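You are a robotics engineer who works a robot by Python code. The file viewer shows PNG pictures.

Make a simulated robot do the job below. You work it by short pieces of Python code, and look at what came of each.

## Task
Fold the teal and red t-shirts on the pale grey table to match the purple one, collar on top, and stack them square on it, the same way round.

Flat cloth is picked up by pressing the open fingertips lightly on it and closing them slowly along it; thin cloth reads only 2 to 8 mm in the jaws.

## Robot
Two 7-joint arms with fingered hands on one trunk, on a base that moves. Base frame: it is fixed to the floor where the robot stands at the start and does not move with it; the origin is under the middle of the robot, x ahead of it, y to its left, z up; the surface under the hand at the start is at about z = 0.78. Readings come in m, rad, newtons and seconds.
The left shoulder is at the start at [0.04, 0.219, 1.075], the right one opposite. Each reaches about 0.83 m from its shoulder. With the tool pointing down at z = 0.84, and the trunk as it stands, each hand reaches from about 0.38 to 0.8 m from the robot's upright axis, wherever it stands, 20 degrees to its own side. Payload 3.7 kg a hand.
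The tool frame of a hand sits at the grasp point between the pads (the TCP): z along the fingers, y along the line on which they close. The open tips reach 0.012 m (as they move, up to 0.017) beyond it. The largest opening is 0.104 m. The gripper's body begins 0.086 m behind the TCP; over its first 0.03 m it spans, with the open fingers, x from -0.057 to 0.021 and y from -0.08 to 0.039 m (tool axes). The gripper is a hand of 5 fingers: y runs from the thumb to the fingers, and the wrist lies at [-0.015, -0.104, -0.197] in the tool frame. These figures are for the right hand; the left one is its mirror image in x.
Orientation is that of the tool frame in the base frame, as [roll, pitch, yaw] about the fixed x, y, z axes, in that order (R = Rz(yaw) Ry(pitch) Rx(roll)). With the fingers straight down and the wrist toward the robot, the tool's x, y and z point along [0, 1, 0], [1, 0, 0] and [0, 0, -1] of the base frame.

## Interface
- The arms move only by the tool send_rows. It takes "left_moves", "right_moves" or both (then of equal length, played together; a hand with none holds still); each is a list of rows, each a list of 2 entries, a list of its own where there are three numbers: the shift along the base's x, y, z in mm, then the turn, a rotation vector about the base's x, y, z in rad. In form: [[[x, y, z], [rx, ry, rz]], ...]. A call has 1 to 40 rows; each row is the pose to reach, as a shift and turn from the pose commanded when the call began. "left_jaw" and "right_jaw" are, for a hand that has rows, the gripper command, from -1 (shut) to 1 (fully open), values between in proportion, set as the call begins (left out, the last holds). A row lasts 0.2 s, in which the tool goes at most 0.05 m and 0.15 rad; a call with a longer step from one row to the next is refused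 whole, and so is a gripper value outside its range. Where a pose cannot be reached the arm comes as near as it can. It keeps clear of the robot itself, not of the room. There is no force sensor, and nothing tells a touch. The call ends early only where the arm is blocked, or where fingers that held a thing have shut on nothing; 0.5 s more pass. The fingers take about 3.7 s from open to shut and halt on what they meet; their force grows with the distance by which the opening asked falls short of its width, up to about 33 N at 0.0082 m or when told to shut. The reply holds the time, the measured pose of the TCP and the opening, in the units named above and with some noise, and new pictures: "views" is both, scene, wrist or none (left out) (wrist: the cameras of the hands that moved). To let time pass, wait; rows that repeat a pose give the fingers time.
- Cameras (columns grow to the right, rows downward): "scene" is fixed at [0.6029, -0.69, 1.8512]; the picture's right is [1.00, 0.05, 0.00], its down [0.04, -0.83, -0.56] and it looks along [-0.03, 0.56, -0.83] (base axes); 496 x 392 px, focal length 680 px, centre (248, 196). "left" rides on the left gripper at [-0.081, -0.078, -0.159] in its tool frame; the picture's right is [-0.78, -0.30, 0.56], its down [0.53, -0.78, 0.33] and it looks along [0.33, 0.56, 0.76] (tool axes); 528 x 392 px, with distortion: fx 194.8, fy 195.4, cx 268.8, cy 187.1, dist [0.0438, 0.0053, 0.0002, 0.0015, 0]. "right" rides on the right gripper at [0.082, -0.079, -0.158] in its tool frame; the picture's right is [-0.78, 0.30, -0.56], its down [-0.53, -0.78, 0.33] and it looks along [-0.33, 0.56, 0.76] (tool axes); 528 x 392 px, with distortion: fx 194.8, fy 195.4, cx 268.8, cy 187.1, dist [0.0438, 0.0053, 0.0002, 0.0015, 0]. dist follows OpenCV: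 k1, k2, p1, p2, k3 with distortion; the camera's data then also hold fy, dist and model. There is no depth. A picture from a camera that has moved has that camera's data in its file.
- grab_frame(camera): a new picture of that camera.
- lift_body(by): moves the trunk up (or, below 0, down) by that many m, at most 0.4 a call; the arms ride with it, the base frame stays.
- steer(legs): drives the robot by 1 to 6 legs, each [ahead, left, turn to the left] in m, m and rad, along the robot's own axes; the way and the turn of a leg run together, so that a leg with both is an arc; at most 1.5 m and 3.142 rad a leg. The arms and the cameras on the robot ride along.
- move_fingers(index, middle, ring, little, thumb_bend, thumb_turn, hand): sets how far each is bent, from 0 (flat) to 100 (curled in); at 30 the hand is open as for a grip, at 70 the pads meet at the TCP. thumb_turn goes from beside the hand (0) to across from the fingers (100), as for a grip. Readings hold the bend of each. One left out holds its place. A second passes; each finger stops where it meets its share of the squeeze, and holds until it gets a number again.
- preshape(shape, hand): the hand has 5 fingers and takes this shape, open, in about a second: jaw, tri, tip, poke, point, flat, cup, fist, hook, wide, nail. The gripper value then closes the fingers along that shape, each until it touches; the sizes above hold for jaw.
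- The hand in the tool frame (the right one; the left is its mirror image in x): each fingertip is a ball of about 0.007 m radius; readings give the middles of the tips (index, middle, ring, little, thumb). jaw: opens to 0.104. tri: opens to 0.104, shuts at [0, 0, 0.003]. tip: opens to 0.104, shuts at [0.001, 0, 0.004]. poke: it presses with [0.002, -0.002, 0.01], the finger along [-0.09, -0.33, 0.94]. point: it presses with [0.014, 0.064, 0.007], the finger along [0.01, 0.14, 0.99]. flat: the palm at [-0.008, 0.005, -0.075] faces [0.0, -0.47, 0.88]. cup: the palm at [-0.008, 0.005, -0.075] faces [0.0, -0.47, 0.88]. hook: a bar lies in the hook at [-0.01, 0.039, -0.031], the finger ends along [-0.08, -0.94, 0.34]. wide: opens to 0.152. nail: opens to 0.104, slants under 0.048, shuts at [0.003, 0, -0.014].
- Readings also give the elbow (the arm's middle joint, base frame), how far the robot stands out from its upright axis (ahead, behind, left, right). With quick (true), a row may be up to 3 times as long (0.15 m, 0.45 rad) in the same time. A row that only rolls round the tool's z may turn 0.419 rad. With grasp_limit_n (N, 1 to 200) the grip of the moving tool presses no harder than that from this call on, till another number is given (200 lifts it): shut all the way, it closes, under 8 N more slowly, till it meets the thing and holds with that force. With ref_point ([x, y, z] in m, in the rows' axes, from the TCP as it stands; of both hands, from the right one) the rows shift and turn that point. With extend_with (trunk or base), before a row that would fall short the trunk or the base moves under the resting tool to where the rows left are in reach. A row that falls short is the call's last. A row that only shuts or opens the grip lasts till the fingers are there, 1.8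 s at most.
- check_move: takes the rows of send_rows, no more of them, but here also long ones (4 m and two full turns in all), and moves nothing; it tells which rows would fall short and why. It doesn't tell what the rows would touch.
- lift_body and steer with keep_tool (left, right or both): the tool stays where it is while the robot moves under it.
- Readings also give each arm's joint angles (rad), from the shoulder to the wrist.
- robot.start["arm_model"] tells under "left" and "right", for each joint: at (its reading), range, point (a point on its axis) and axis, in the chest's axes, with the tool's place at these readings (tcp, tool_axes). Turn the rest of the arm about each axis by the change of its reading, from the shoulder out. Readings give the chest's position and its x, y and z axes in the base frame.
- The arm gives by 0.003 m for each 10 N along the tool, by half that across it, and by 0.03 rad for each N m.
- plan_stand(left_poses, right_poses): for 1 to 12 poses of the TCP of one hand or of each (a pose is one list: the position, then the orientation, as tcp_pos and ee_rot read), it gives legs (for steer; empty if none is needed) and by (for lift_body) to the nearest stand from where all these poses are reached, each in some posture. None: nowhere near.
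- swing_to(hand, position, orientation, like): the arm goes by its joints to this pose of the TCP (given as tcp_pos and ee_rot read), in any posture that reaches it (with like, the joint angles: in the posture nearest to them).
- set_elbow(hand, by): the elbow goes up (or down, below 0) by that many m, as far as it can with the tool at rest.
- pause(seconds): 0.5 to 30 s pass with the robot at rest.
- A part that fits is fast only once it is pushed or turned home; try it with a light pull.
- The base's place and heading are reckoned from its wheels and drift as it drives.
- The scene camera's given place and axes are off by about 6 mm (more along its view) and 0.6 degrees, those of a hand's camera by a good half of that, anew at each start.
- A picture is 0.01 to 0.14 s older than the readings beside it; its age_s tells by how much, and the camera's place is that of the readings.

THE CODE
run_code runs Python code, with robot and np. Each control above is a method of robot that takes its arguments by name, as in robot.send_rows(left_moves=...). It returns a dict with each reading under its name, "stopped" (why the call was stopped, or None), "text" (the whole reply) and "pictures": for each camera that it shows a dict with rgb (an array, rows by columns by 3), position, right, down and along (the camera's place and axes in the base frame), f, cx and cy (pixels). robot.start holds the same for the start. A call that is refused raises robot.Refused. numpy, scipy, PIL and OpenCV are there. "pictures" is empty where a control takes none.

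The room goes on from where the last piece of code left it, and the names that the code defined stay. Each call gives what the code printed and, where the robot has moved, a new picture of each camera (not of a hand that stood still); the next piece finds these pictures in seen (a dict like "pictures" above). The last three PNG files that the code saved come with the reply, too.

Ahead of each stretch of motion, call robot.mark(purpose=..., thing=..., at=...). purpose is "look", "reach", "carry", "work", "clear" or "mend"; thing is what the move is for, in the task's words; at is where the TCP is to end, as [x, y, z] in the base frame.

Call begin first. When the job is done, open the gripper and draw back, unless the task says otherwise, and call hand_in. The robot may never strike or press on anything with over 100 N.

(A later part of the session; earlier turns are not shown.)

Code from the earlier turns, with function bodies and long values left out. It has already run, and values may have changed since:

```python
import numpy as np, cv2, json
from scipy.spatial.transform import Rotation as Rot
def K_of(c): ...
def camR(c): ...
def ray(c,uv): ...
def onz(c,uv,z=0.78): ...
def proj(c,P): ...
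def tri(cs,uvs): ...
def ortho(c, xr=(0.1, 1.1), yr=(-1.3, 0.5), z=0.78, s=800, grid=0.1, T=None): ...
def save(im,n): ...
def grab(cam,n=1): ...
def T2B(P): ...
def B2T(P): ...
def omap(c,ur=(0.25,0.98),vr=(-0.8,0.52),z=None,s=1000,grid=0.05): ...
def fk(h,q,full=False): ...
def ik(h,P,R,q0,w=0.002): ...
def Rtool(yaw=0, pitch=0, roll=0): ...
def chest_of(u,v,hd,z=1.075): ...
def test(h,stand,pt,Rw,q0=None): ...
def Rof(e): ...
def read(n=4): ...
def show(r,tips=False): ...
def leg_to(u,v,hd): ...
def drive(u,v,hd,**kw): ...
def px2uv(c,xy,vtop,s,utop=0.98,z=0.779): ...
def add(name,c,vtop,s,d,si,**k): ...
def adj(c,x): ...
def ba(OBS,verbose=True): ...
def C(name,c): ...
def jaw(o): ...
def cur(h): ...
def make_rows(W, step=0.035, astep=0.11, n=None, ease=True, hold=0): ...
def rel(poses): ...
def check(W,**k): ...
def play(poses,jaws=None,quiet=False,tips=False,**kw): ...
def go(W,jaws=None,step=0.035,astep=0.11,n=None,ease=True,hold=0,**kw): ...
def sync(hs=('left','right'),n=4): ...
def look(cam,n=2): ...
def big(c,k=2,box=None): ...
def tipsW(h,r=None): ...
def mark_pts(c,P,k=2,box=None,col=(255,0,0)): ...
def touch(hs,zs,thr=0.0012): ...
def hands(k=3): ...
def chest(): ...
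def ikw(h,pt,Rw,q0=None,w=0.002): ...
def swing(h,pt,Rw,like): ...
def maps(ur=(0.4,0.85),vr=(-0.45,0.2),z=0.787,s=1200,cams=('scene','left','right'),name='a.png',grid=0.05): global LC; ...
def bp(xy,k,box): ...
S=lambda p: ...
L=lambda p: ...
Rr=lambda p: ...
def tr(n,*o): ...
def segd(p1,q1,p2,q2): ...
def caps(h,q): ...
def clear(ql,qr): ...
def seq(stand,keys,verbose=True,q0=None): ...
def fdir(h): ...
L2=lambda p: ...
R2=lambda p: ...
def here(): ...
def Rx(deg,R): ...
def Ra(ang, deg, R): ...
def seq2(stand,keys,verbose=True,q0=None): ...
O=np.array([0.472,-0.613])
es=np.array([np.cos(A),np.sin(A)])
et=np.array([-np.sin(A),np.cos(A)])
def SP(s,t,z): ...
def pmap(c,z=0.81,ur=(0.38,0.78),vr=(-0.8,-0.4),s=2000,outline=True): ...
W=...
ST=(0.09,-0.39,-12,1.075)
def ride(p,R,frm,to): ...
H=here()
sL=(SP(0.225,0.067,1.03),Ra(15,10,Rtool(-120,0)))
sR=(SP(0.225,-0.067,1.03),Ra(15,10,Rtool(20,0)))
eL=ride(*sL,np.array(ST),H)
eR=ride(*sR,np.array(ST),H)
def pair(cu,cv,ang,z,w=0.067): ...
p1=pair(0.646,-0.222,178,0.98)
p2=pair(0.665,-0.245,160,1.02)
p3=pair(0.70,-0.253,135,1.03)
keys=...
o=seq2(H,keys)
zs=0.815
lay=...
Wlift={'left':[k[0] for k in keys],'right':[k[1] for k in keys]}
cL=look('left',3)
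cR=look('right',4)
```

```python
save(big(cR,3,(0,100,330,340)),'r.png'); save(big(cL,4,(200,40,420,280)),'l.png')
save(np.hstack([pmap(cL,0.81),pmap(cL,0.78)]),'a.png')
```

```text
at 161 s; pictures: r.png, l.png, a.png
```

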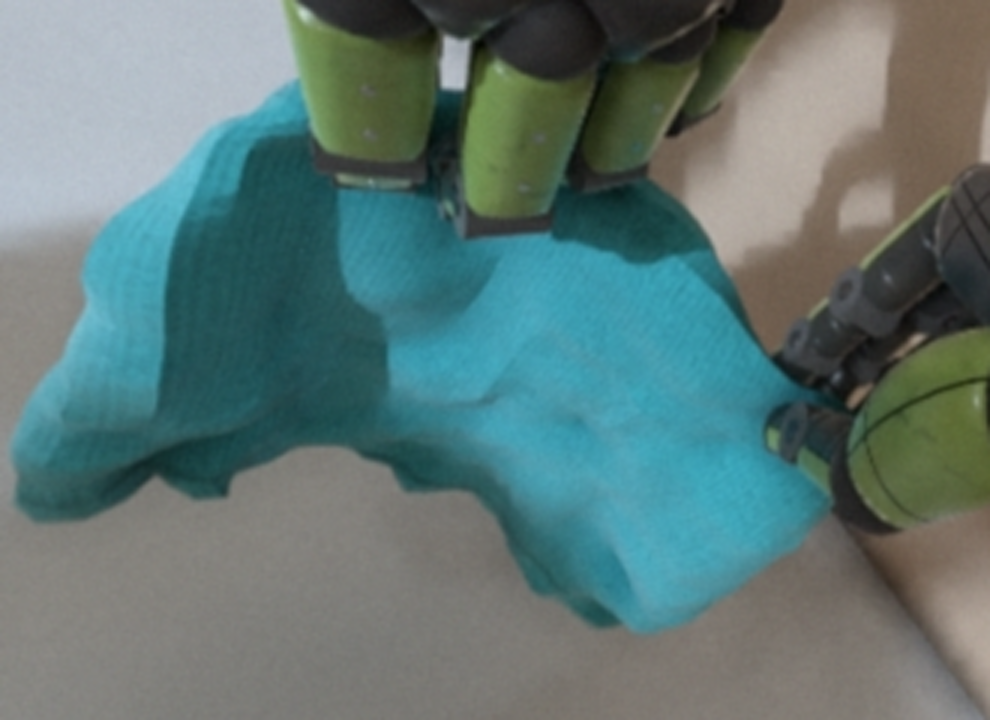

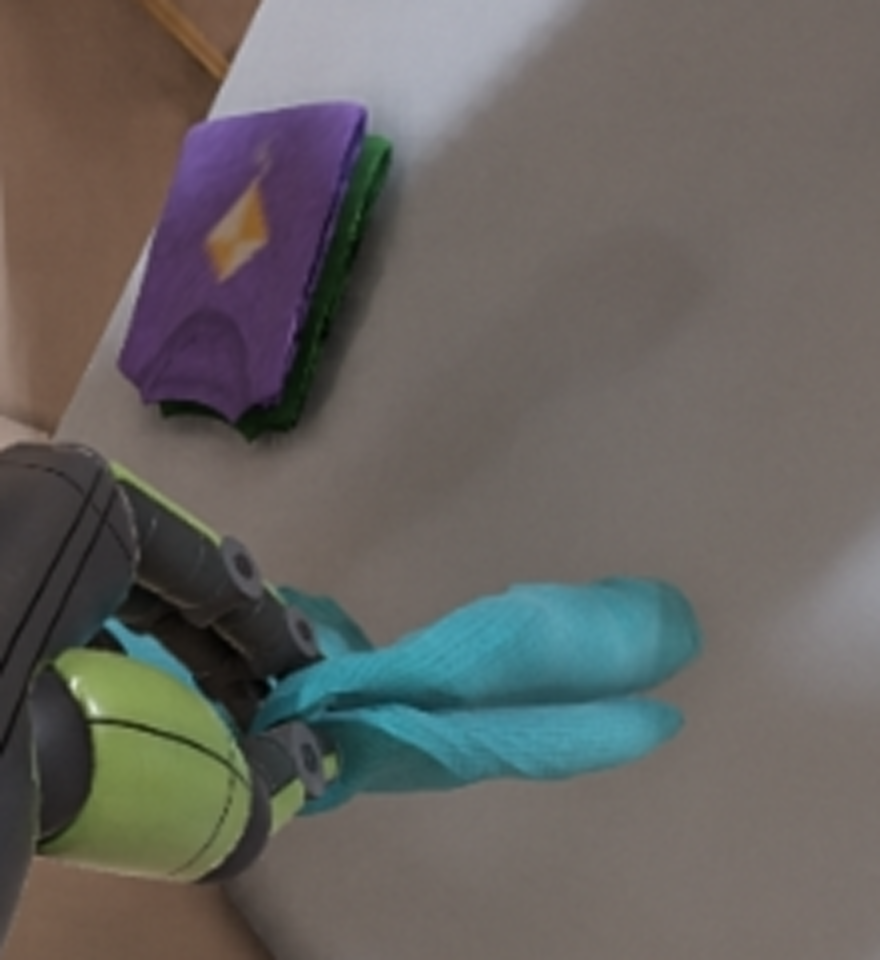

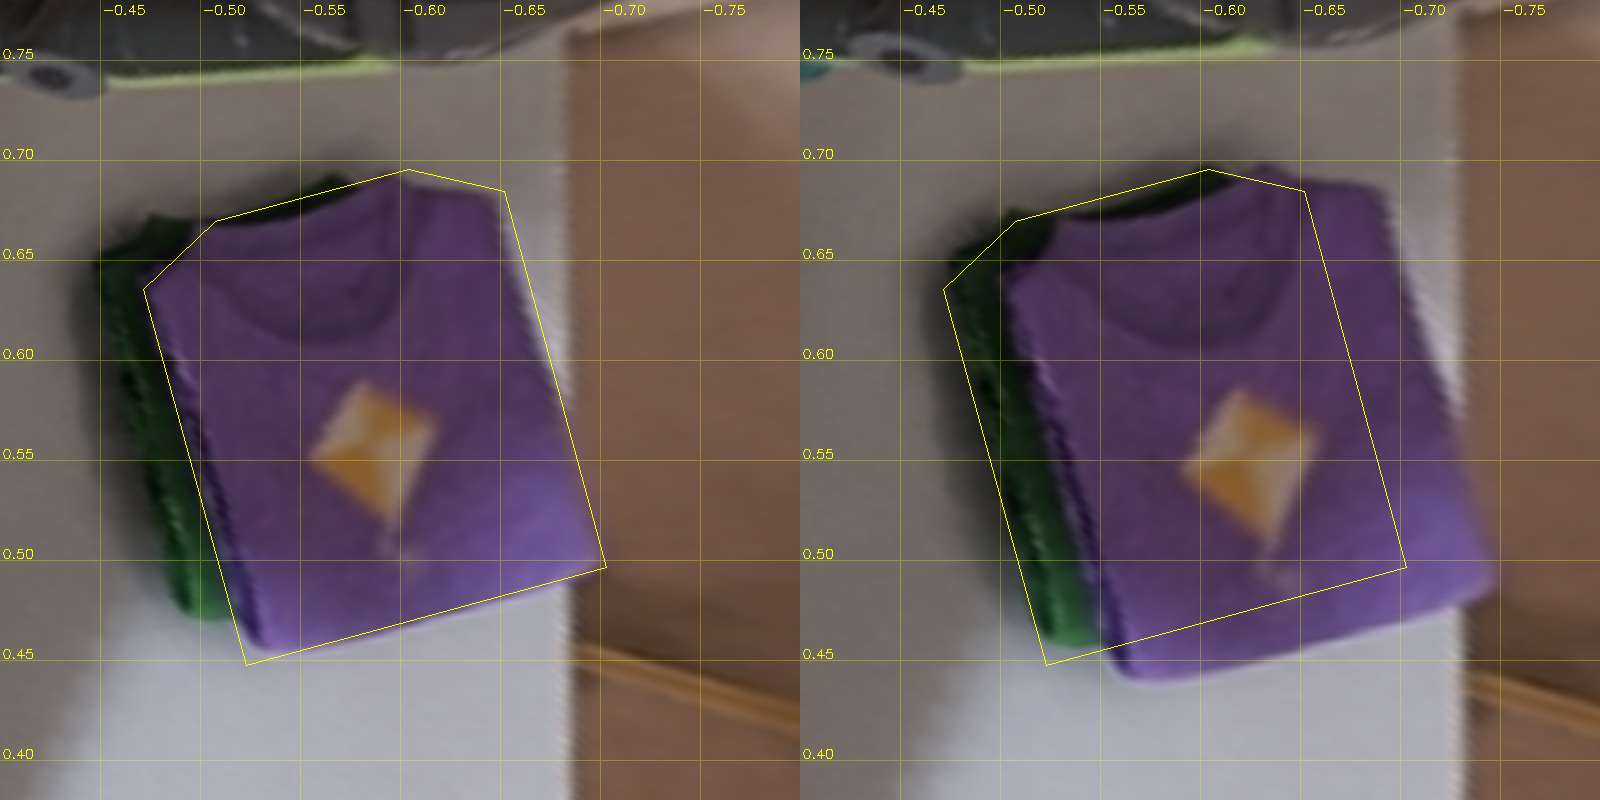

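```python
bR=(0,100,330,340); bL=(200,40,420,280)
tr('hem left',(cL,bp((695,625),4,bL)),(cR,bp((22,505),3,bR)))
tr('hem left2',(cL,bp((620,578),4,bL)),(cR,bp((40,520),3,bR)))
tr('collar left',(cL,bp((682,720),4,bL)),(cR,bp((22,505),3,bR)))
print(B2T(cL['position']),B2T(cR['position']))
for n,p in [('a',(22,505)),('b',(228,495)),('c',(330,445)),('d',(405,488)),('e',(600,626)),('f',(650,630)),('g',(830,510)),('h',(85,270))]:
    print(n,[np.round(B2T(onz(cR,bp(p,3,bR),z)),3) for z in (0.82,0.85,0.9,1.0)])
for n,p in [('a',(695,625)),('b',(682,720)),('c',(520,585)),('d',(285,590)),('e',(320,810))]:
    print(n,[np.round(B2T(onz(cL,bp(p,4,bL),z)),3) for z in (0.82,0.85,0.9,1.0)])
cS=look('scene',3); save(big(cS,5,(160,290,360,392)),'s.png')
```

```text
hem left [ 0.626 -0.185  0.81 ] [5.2 5.2]
hem left2 [ 0.626 -0.206  0.86 ] [4.4 4.4]
collar left [ 0.645 -0.175  0.792] [25. 25.]
[ 0.637 -0.1    1.188] [ 0.623 -0.287  1.173]
a [array([ 0.621, -0.188,  0.82 ]), array([ 0.621, -0.196,  0.85 ]), array([ 0.621, -0.211,  0.9  ]), array([ 0.622, -0.239,  1.   ])]
b [array([ 0.659, -0.219,  0.82 ]), array([ 0.656, -0.225,  0.85 ]), array([ 0.651, -0.235,  0.9  ]), array([ 0.641, -0.254,  1.   ])]
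c [array([ 0.692, -0.221,  0.82 ]), array([ 0.687, -0.227,  0.85 ]), array([ 0.677, -0.236,  0.9  ]), array([ 0.657, -0.255,  1.   ])]
d [array([ 0.704, -0.257,  0.82 ]), array([ 0.697, -0.26 ,  0.85 ]), array([ 0.686, -0.264,  0.9  ]), array([ 0.663, -0.273,  1.   ])]
e [array([ 0.734, -0.373,  0.82 ]), array([ 0.725, -0.366,  0.85 ]), array([ 0.709, -0.354,  0.9  ]), array([ 0.678, -0.329,  1.   ])]
f [array([ 0.752, -0.395,  0.82 ]), array([ 0.741, -0.386,  0.85 ]), array([ 0.723, -0.371,  0.9  ]), array([ 0.686, -0.34 ,  1.   ])]
g [array([ 0.895, -0.444,  0.82 ]), array([ 0.872, -0.43 ,  0.85 ]), array([ 0.834, -0.408,  0.9  ]), array([ 0.757, -0.364,  1.   ])]
h [array([ 0.668, -0.108,  0.82 ]), array([ 0.664, -0.123,  0.85 ]), array([ 0.658, -0.149,  0.9  ]), array([ 0.645, -0.199,  1.   ])]
a [array([ 0.631, -0.183,  0.82 ]), array([ 0.632, -0.176,  0.85 ]), array([ 0.633, -0.165,  0.9  ]), array([ 0.634, -0.143,  1.   ])]
b [array([ 0.667, -0.165,  0.82 ]), array([ 0.665, -0.16 ,  0.85 ]), array([ 0.661, -0.151,  0.9  ]), array([ 0.652, -0.134,  1.   ])]
c [array([ 0.656, -0.257,  0.82 ]), array([ 0.654, -0.244,  0.85 ]), array([ 0.652, -0.223,  0.9  ]), array([ 0.647, -0.18 ,  1.   ])]
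d [array([ 0.733, -0.378,  0.82 ]), array([ 0.725, -0.355,  0.85 ]), array([ 0.712, -0.318,  0.9  ]), array([ 0.686, -0.242,  1.   ])]
e [array([ 0.817, -0.28 ,  0.82 ]), array([ 0.802, -0.266,  0.85 ]), array([ 0.777, -0.241,  0.9  ]), array([ 0.729, -0.192,  1.   ])]
at 161 s; pictures: s.png
```

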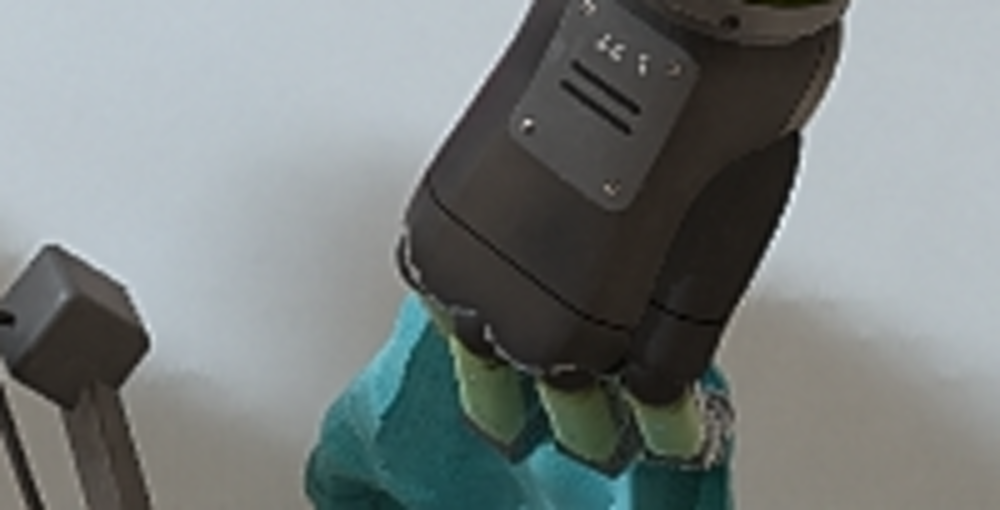

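```python
O=O+np.array([0.002,0.003])
print([ (j['range']) for j in robot.start['arm_model']['left']['joints']] if 'joints' in robot.start['arm_model']['left'] else robot.start['arm_model']['left'])
for st in [(0.11,-0.39,-12,1.075),(0.115,-0.39,-20,1.075),(0.115,-0.39,-28,1.075)]:
  for s0,tl,yl in [(0.27,20,-125),(0.27,25,-135),(0.25,20,-135)]:
    zs=0.815
    lay=[[(SP(s,0.067,zs+h),Ra(15,t_,Rtool(yl,0))),(SP(s,-0.067,zs+h),Ra(15,t_,Rtool(20,0)))] for s,h,t_ in [(s0,0.22,tl),(s0,0.18,tl),(0.215,0.175,tl),(0.17,0.158,tl),(0.12,0.12,25),(0.075,0.075,30),(0.03,0.035,35)]]
    o=seq2(st,lay,verbose=False); o1=seq2(st,lay[:1],verbose=False)
    print(st,s0,tl,yl,o[:3],np.round(o1[3]['left'],1),np.round(o[3]['right'],1))
```

```text
{'at': [1.58232, 0.35849, -1.10026, 1.46171, 0.95941, -1.69419, 0.92572], 'range': [[-1.15192, 2.96706], [-0.40143, 2.56563], [-2.56563, 2.56563], [0.03491, 2.51327], [-2.86234, 2.86234], [-2.00713, 2.00713], [-3.00197, 3.00197]], 'point': [[0.0381, 0.1519, 0.0005], [0.0381, 0.2204, 0.0004], [0.1272, 0.2538, 0.0016], [0.3412, 0.315, 0.0134], [0.3973, 0.2497, 0.0555], [0.4782, 0.0922, 0.1465], [0.5112, 0.0923, 0.1025]], 'axis': [[0.0, -1.0, 0.0012], [-0.0134, 0.0012, 0.9999], [-0.9363, -0.3509, -0.0121], [0.171, -0.4255, -0.8886], [-0.4068, 0.791, -0.457], [-0.6366, -0.6042, -0.4791], [-0.6001, -0.002, 0.7999]], 'slides': [False, False, False, False, False, False, False], 'tcp': [0.5823, 0.0775, -0.051], 'tool_axes': [[-0.0042, 1.0, -0.0006], [1.0, 0.0042, -0.0022], [-0.0022, -0.0006, -1.0]]}
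(0.11, -0.39, -12, 1.075) 0.27 20 -125 (np.float64(0.0001), np.float64(0.045), np.float64(1.014)) [ 1.8  0.  -1.2  0.5  1.7 -1.7 -1.5] [ 0.8  1.3 -1.2  2.3 -0.  -0.4  1.3]
(0.11, -0.39, -12, 1.075) 0.27 25 -135 (np.float64(0.0001), np.float64(0.046), np.float64(1.013)) [ 1.8 -0.  -1.2  0.4  1.6 -1.8 -1.7] [ 0.8  1.3 -1.2  2.3 -0.  -0.4  1.3]
(0.11, -0.39, -12, 1.075) 0.25 20 -135 (np.float64(0.0001), np.float64(0.046), np.float64(1.014)) [ 1.8 -0.  -1.2  0.4  1.7 -1.8 -1.6] [ 0.8  1.3 -1.2  2.3 -0.  -0.4  1.3]
(0.115, -0.39, -20, 1.075) 0.27 20 -125 (np.float64(0.0), np.float64(0.045), np.float64(0.978)) [ 1.7  0.3 -1.1  0.9  1.7 -1.7 -1.3] [ 0.8  1.1 -1.2  2.2  0.2 -0.4  0.9]
(0.115, -0.39, -20, 1.075) 0.27 25 -135 (np.float64(0.0), np.float64(0.046), np.float64(0.978)) [ 1.7  0.3 -1.2  0.9  1.6 -1.8 -1.4] [ 0.8  1.1 -1.2  2.2  0.2 -0.4  0.9]
(0.115, -0.39, -20, 1.075) 0.25 20 -135 (np.float64(0.0), np.float64(0.046), np.float64(0.978)) [ 1.7  0.3 -1.1  0.9  1.7 -1.8 -1.4] [ 0.8  1.1 -1.2  2.2  0.2 -0.4  0.9]
(0.115, -0.39, -28, 1.075) 0.27 20 -125 (np.float64(0.0), np.float64(0.045), np.float64(0.956)) [ 1.7  0.6 -1.1  1.1  1.7 -1.7 -1.1] [ 0.9  0.9 -1.2  2.1  0.5 -0.4  0.7]
(0.115, -0.39, -28, 1.075) 0.27 25 -135 (np.float64(0.0), np.float64(0.046), np.float64(0.957)) [ 1.7  0.5 -1.1  1.1  1.6 -1.8 -1.3] [ 0.9  0.9 -1.2  2.1  0.5 -0.4  0.7]
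(0.115, -0.39, -28, 1.075) 0.25 20 -135 (np.float64(0.0), np.float64(0.046), np.float64(0.957)) [ 1.7  0.5 -1.1  1.1  1.7 -1.8 -1.2] [ 0.9  0.9 -1.2  2.1  0.5 -0.4  0.7]
at 161 s; pictures: none, as the robot has not moved
```

```python
ST=(0.113,-0.37,-17,1.075); H=here()
sL=(SP(0.265,0.069,1.04),Ra(15,22,Rtool(-133,0))); sR=(SP(0.265,-0.069,1.04),Ra(15,22,Rtool(20,0)))
eL=ride(*sL,np.array(ST),H); eR=ride(*sR,np.array(ST),H); print(np.round(eL[0],3),np.round(eR[0],3))
o=seq2(H,[[eL,eR]]); print(o[:3])
zs=0.815
lay=[[(SP(s,0.069,zs+h),Ra(15,t_,Rtool(-133,0))),(SP(s,-0.069,zs+h),Ra(15,t_,Rtool(20,0)))] for s,h,t_ in [(0.265,0.18,22),(0.215,0.175,22),(0.17,0.158,22),(0.12,0.12,25),(0.075,0.075,30),(0.03,0.035,35),(-0.02,0.06,35)]]
print(seq2(ST,lay,q0=o[3])[:3])
r=check({'left':[eL],'right':[eR]},step=0.022,astep=0.08)
```

```text
[ 0.721 -0.143  1.04 ] [ 0.783 -0.266  1.04 ]
 l e=0 q=[ 1.8  0.1 -1.2  0.6  1.7 -1.8 -1.5] el=[0.48 0.04 1.15] r e=0 q=[ 1.7  0.4 -1.4  1.2  1.4 -0.8  0.2] el=[ 0.41 -0.53  1.11] clr=50 fing-palm
(np.float64(0.0), np.float64(0.05), np.float64(1.113))
 l e=0 q=[ 1.7  0.2 -1.2  0.8  1.6 -1.7 -1.4] el=[ 0.52 -0.23  1.12] r e=0 q=[ 1.6  0.5 -1.4  1.3  1.3 -0.7  0.2] el=[ 0.33 -0.8   1.09] clr=50 fing-palm
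 l e=0 q=[ 1.6  0.2 -1.2  1.1  1.7 -1.7 -1.2] el=[ 0.53 -0.21  1.1 ] r e=0 q=[ 1.6  0.6 -1.4  1.5  1.3 -0.7  0.4] el=[ 0.29 -0.83  1.09] clr=50 fing-palm
 l e=0 q=[ 1.6  0.3 -1.2  1.3  1.6 -1.6 -1.1] el=[ 0.53 -0.2   1.09] r e=0 q=[ 1.6  0.8 -1.4  1.7  1.2 -0.7  0.4] el=[ 0.26 -0.86  1.08] clr=50 fing-palm
 l e=0 q=[ 1.5  0.3 -1.2  1.5  1.6 -1.5 -0.9] el=[ 0.53 -0.19  1.06] r e=0 q=[ 1.4  0.9 -1.4  1.9  1.  -0.7  0.6] el=[ 0.2  -0.88  1.05] clr=50 fing-palm
 l e=0 q=[ 1.5  0.3 -1.3  1.7  1.4 -1.5 -0.7] el=[ 0.53 -0.2   1.04] r e=0 q=[ 1.2  1.1 -1.3  2.1  0.7 -0.5  0.7] el=[ 0.15 -0.9   1.02] clr=50 fing-palm
 l e=0 q=[ 1.4  0.2 -1.4  1.8  1.2 -1.5 -0.5] el=[ 0.52 -0.22  1.03] r e=0 q=[ 0.8  1.2 -1.1  2.2  0.2 -0.4  1. ] el=[ 0.09 -0.9   0.99] clr=50 fing-palm
 l e=0 q=[ 1.4  0.1 -1.4  1.9  1.2 -1.5 -0.4] el=[ 0.52 -0.26  1.04] r e=0 q=[ 0.7  1.4 -1.1  2.3  0.2 -0.3  1.1] el=[ 0.04 -0.9   1.04] clr=50 fing-palm
(np.float64(0.0001), np.float64(0.05), np.float64(0.994))
4 rows: every row is in reach
left fingertips at the last pose, as now bent (base frame): [[0.649, -0.326, 1.032], [0.661, -0.338, 1.036], [0.675, -0.347, 1.045], [0.679, -0.36, 1.059], [0.664, -0.32, 1.04]]
right fingertips at the last pose, as now bent (base frame): [[0.688, -0.453, 1.037], [0.695, -0.47, 1.037], [0.695, -0.486, 1.041], [0.697, -0.501, 1.053], [0.675, -0.464, 1.033]]
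at 161 s; pictures: scene
```

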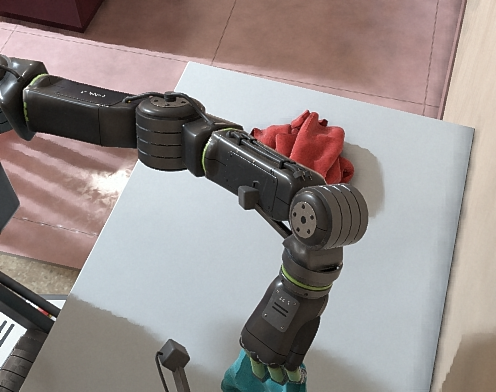

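```python
r=go({'left':[eL],'right':[eR]},step=0.018,astep=0.07)
c1=look('left',3); c2=look('right',3)
if not r['stopped']:
    r=drive(*ST[:3])
cL=look('left',3); cR=look('right',4)
```

```text
t 162.5 stopped None
  left T [ 0.7211 -0.1455  1.0405] err mm [ 0.6 -2.2  0.5] rot err [-0.003  0.003 -0.007] open 0.0017 q [ 1.77  0.12 -1.16  0.65  1.66 -1.77 -1.47]
  right T [ 0.7828 -0.2659  1.0409] err mm [-0.   0.6  0.9] rot err [-0.001  0.002 -0.001] open 0.0 q [ 1.71  0.46 -1.42  1.24  1.4  -0.8   0.22]
  base T [ 0.113 -0.162] -5.4 chest z 1.0736
t 165.6 stopped None
  left T [ 0.7093 -0.4863  1.0399] err mm [0. 0. 0.] rot err [0. 0. 0.] open 0.0017 q [ 1.77  0.12 -1.16  0.65  1.66 -1.77 -1.47]
  right T [ 0.7456 -0.6164  1.0404] err mm [0. 0. 0.] rot err [0. 0. 0.] open 0.0 q [ 1.71  0.45 -1.42  1.24  1.4  -0.8   0.21]
  base T [ 0.112 -0.382] -17.1 chest z 1.0738
at 167 s; pictures: scene, right, left
```

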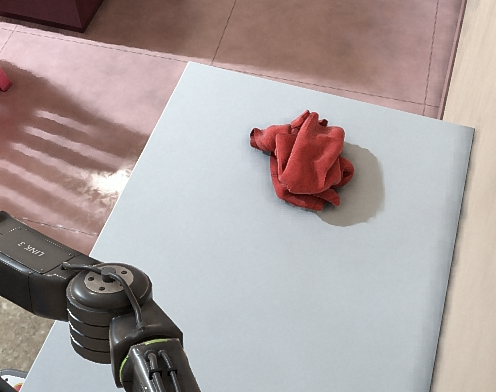

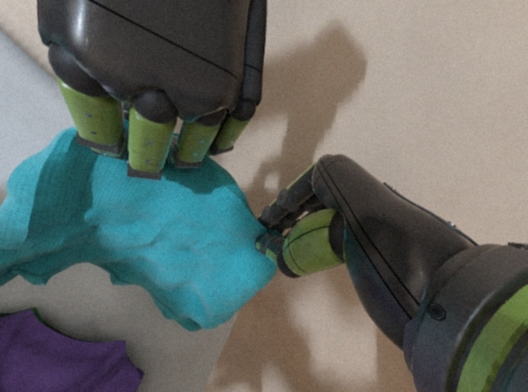

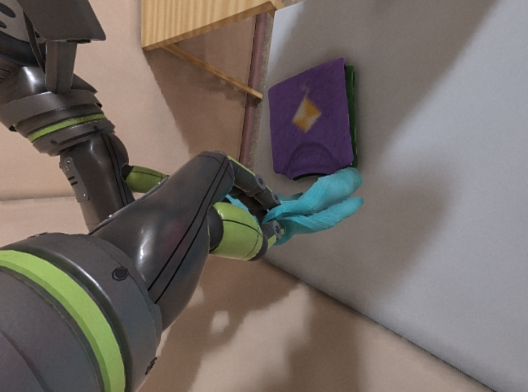

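```python
save(big(cL,3),'l.png'); save(big(cR,3),'r.png')
save(np.hstack([pmap(cL,0.81),pmap(cR,0.81)]),'a.png')
def st_of(p): d=np.array(p[:2])-O; return np.round([d@es,d@et,p[2]],4)
print(st_of(cur('left')),st_of(cur('right')),st_of(B2T(cL['position'])),st_of(B2T(cR['position'])))
```

```text
[0.26  0.058 1.04 ] [ 0.261 -0.077  1.04 ] [0.226 0.168 1.198] [0.126 0.001 1.158]
at 167 s; pictures: l.png, r.png, a.png
```

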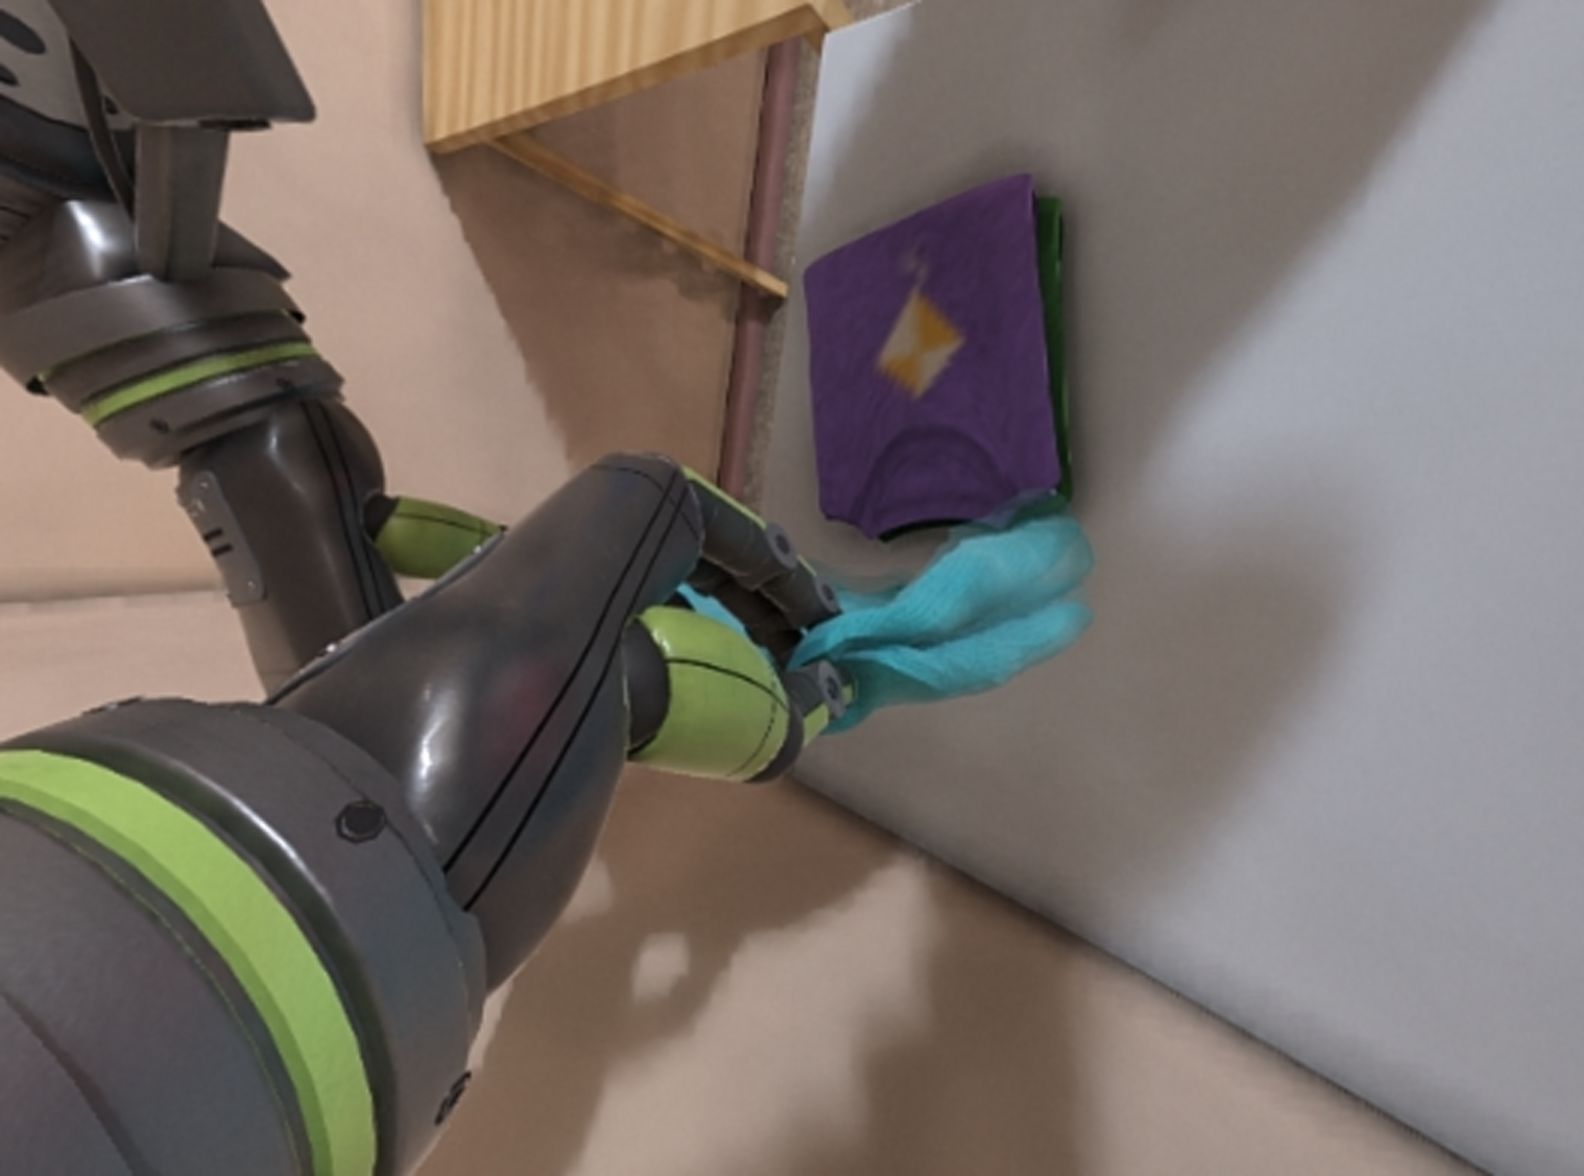

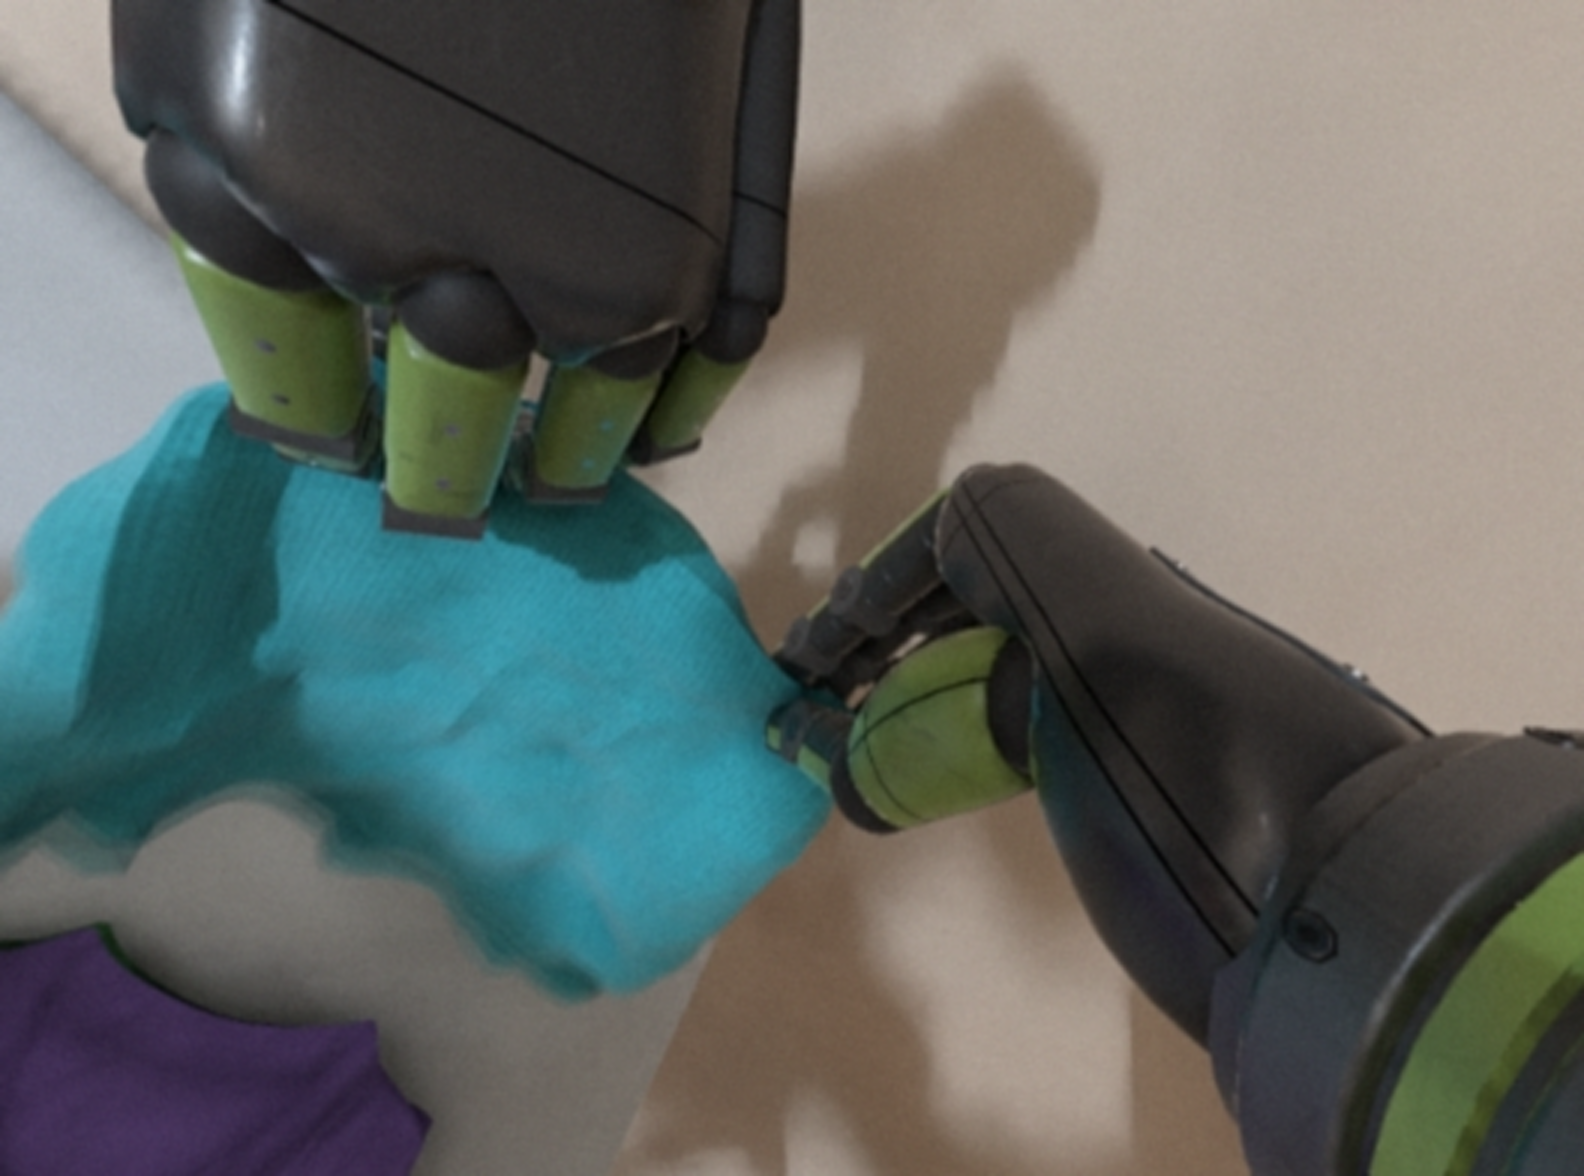

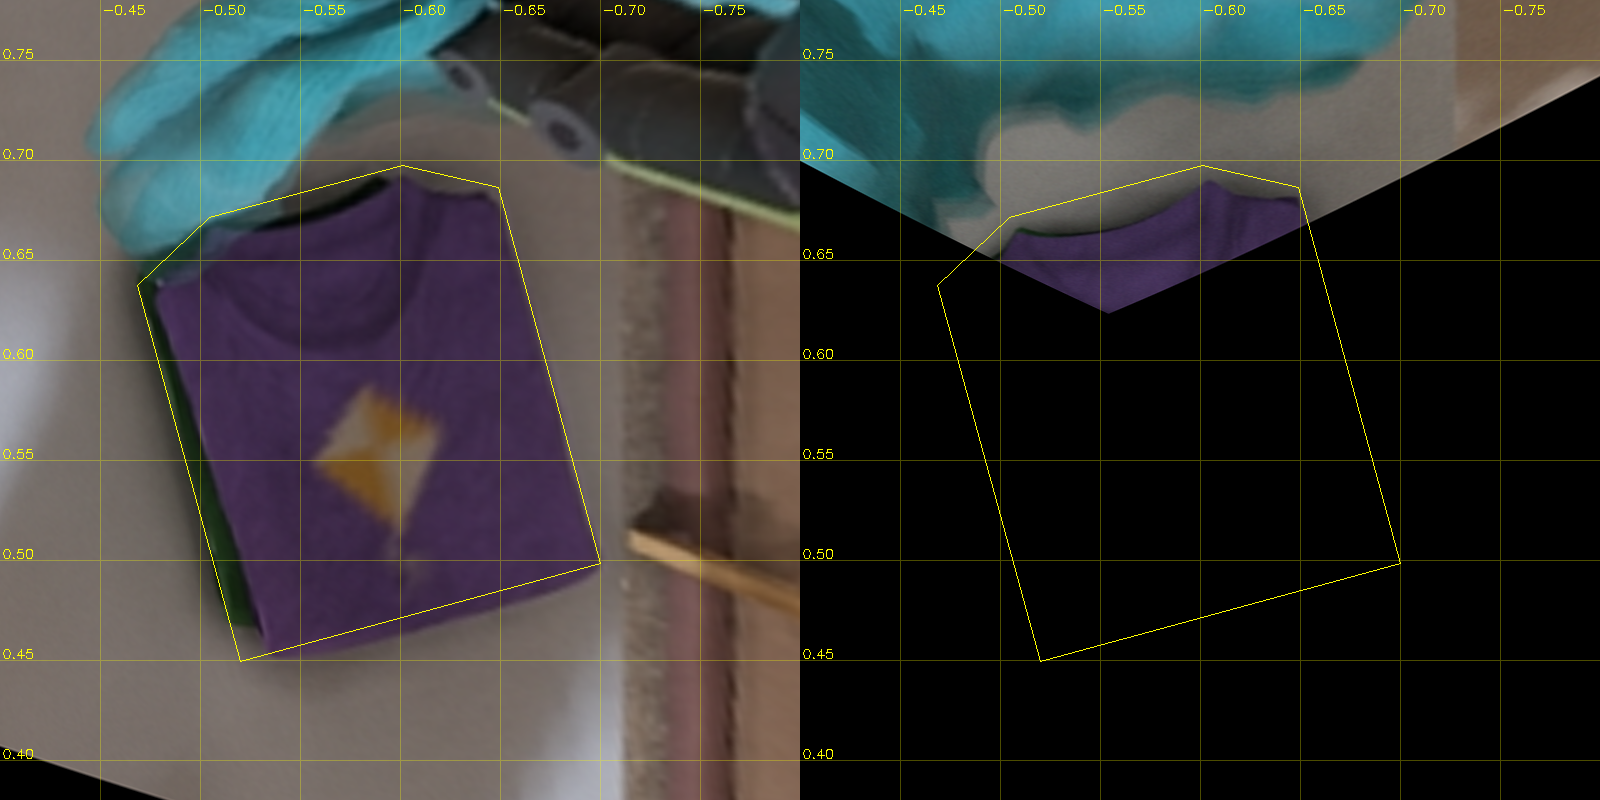

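```python
O=np.array([0.470,-0.614])
def smap(c,z=0.81,sr=(-0.08,0.34),trn=(-0.17,0.17),s=2000,grid=0.05,outline=True):
    f=lambda P: T2B(np.c_[O[0]+np.asarray(P).reshape(-1,3)[:,0]*es[0]+np.asarray(P).reshape(-1,3)[:,1]*et[0],O[1]+np.asarray(P).reshape(-1,3)[:,0]*es[1]+np.asarray(P).reshape(-1,3)[:,1]*et[1],np.asarray(P).reshape(-1,3)[:,2]])
    im=np.ascontiguousarray(ortho(c,sr,trn,z,s,grid,f))
    if outline:
        pts=[(0,0.0935),(0,-0.0935),(0.195,-0.0935),(0.218,-0.05),(0.218,0.05),(0.195,0.0935)]
        px=np.array([[(trn[1]-p[1])*s,(sr[1]-p[0])*s] for p in pts]).round().astype(np.int32)
        cv2.polylines(im,[px],True,(255,80,80),1)
    return im
cL=look('left',1); cR=look('right',1)
save(np.hstack([smap(cL,0.81),smap(cR,0.81)]),'a.png')
save(np.hstack([big(cL,3,(200,40,420,280)),big(cR,3,(0,100,330,340))]),'l.png')
```

```text
at 168 s; pictures: a.png, l.png
```

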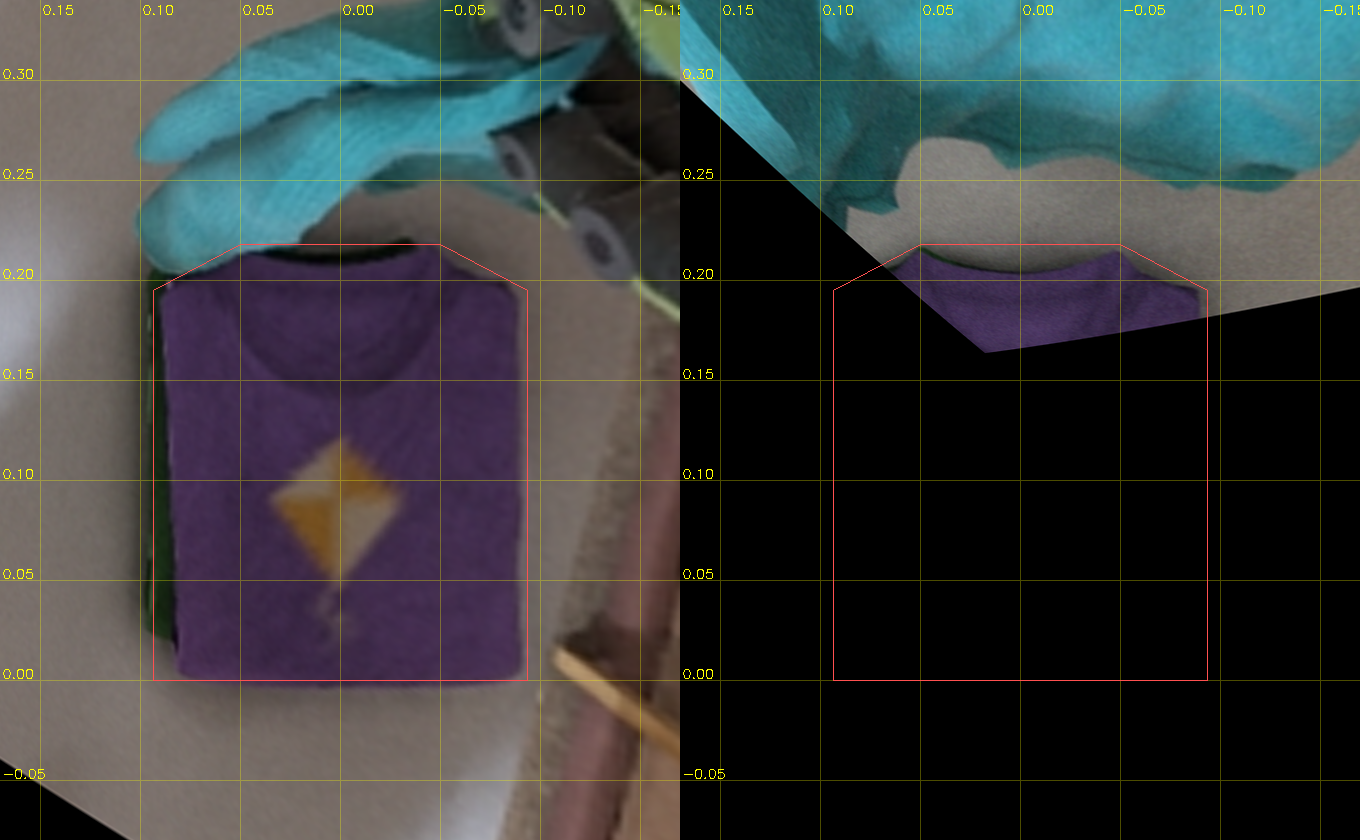

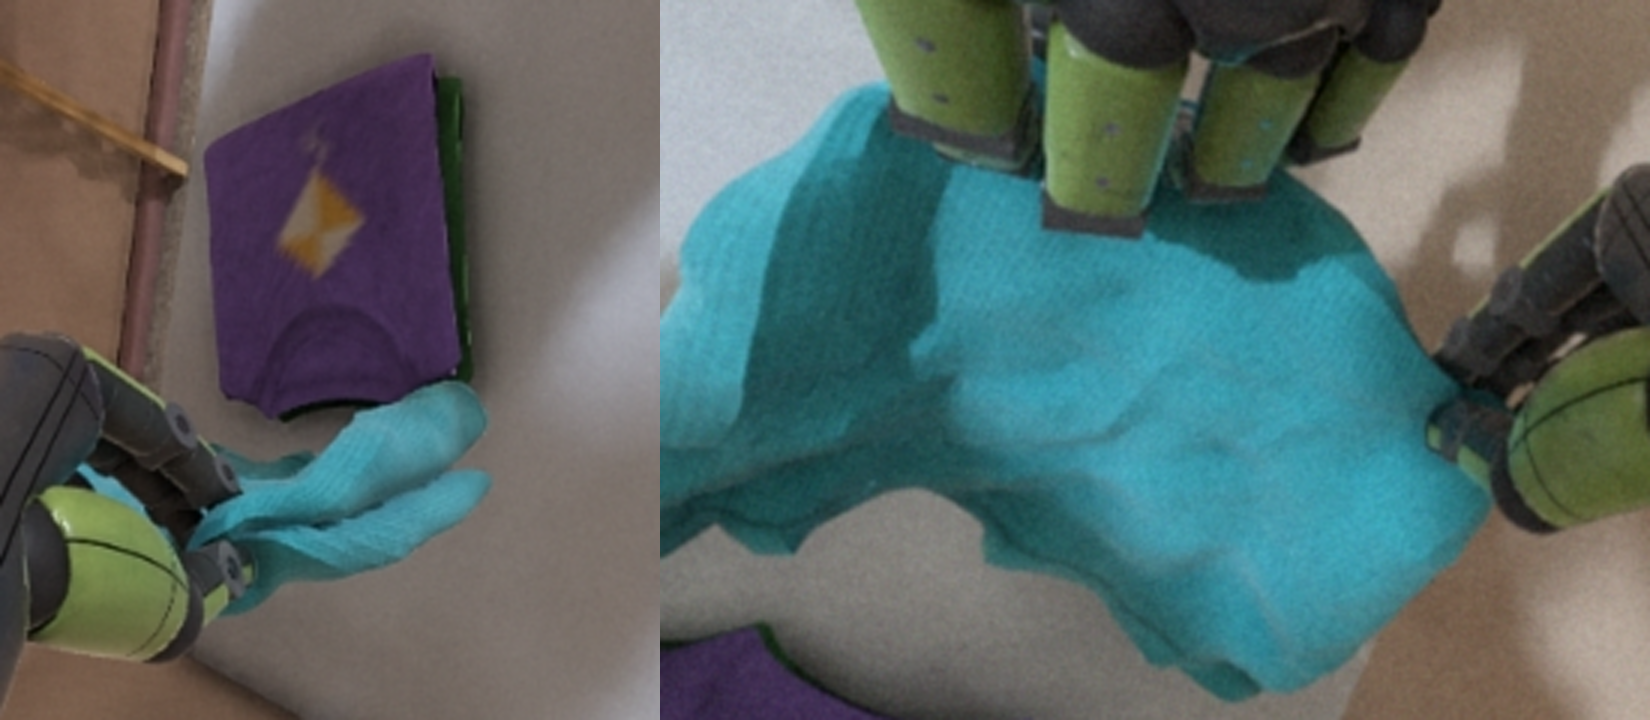

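```python
def layW(path,w=0.069,yl=-133,yr=20,t0=0.0):
    return {'left':[(SP(s,t0+w,z),Ra(15,tl,Rtool(yl,0))) for s,z,tl in path],'right':[(SP(s,t0-w,z),Ra(15,tl,Rtool(yr,0))) for s,z,tl in path]}
W=layW([(0.277,1.022,24),(0.268,1.003,24),(0.225,0.995,24),(0.175,0.979,25)])
r=check(W,step=0.014,astep=0.07)
if 'every row' in r['text']:
    r=go(W,step=0.014,astep=0.07)
    robot_pause=None
```

```text
13 rows: every row is in reach
left fingertips at the last pose, as now bent (base frame): [[0.461, -0.642, 0.97], [0.47, -0.656, 0.974], [0.483, -0.667, 0.986], [0.482, -0.682, 0.999], [0.476, -0.639, 0.979]]
right fingertips at the last pose, as now bent (base frame): [[0.474, -0.775, 0.976], [0.476, -0.793, 0.975], [0.473, -0.809, 0.98], [0.471, -0.824, 0.992], [0.459, -0.784, 0.971]]
t 171.1 stopped None
  left T [ 0.6199 -0.5011  0.9798] err mm [-0.9  0.4  0.8] rot err [-0.001  0.001 -0.001] open 0.0017 q [ 1.58  0.3  -1.17  1.36  1.6  -1.64 -1.02]
  right T [ 0.6566 -0.633   0.9794] err mm [-0.4  1.7  0.4] rot err [0.001 0.002 0.002] open 0.0 q [ 1.58  0.78 -1.46  1.76  1.09 -0.7   0.53]
  base T [ 0.112 -0.382] -17.1 chest z 1.0784
at 171 s; pictures: scene, right, left
```

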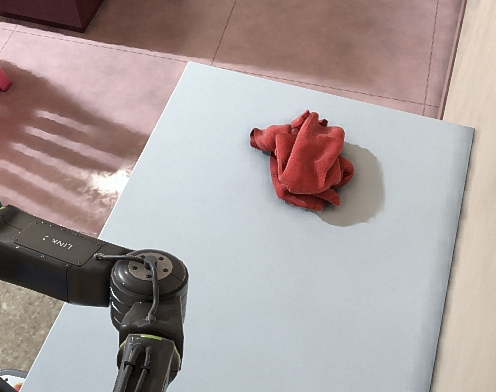

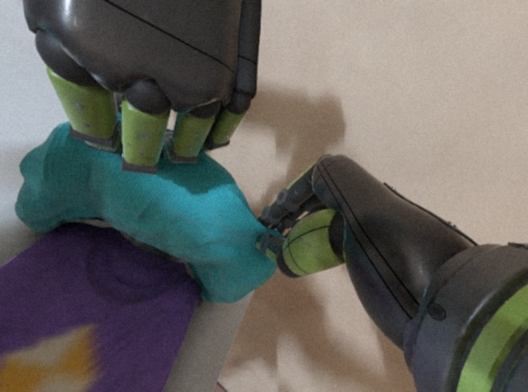

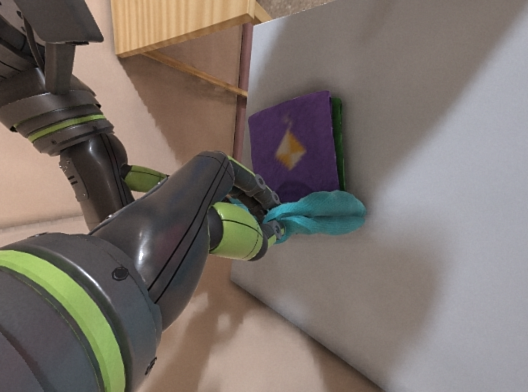

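```python
cL=look('left',1); cR=look('right',2)
save(np.hstack([smap(cL,0.81),smap(cR,0.81)]),'a.png')
save(np.hstack([big(cL,3,(200,60,460,340)),big(cR,3,(0,100,330,380))]),'l.png')
```

```text
at 171 s; pictures: a.png, l.png
```

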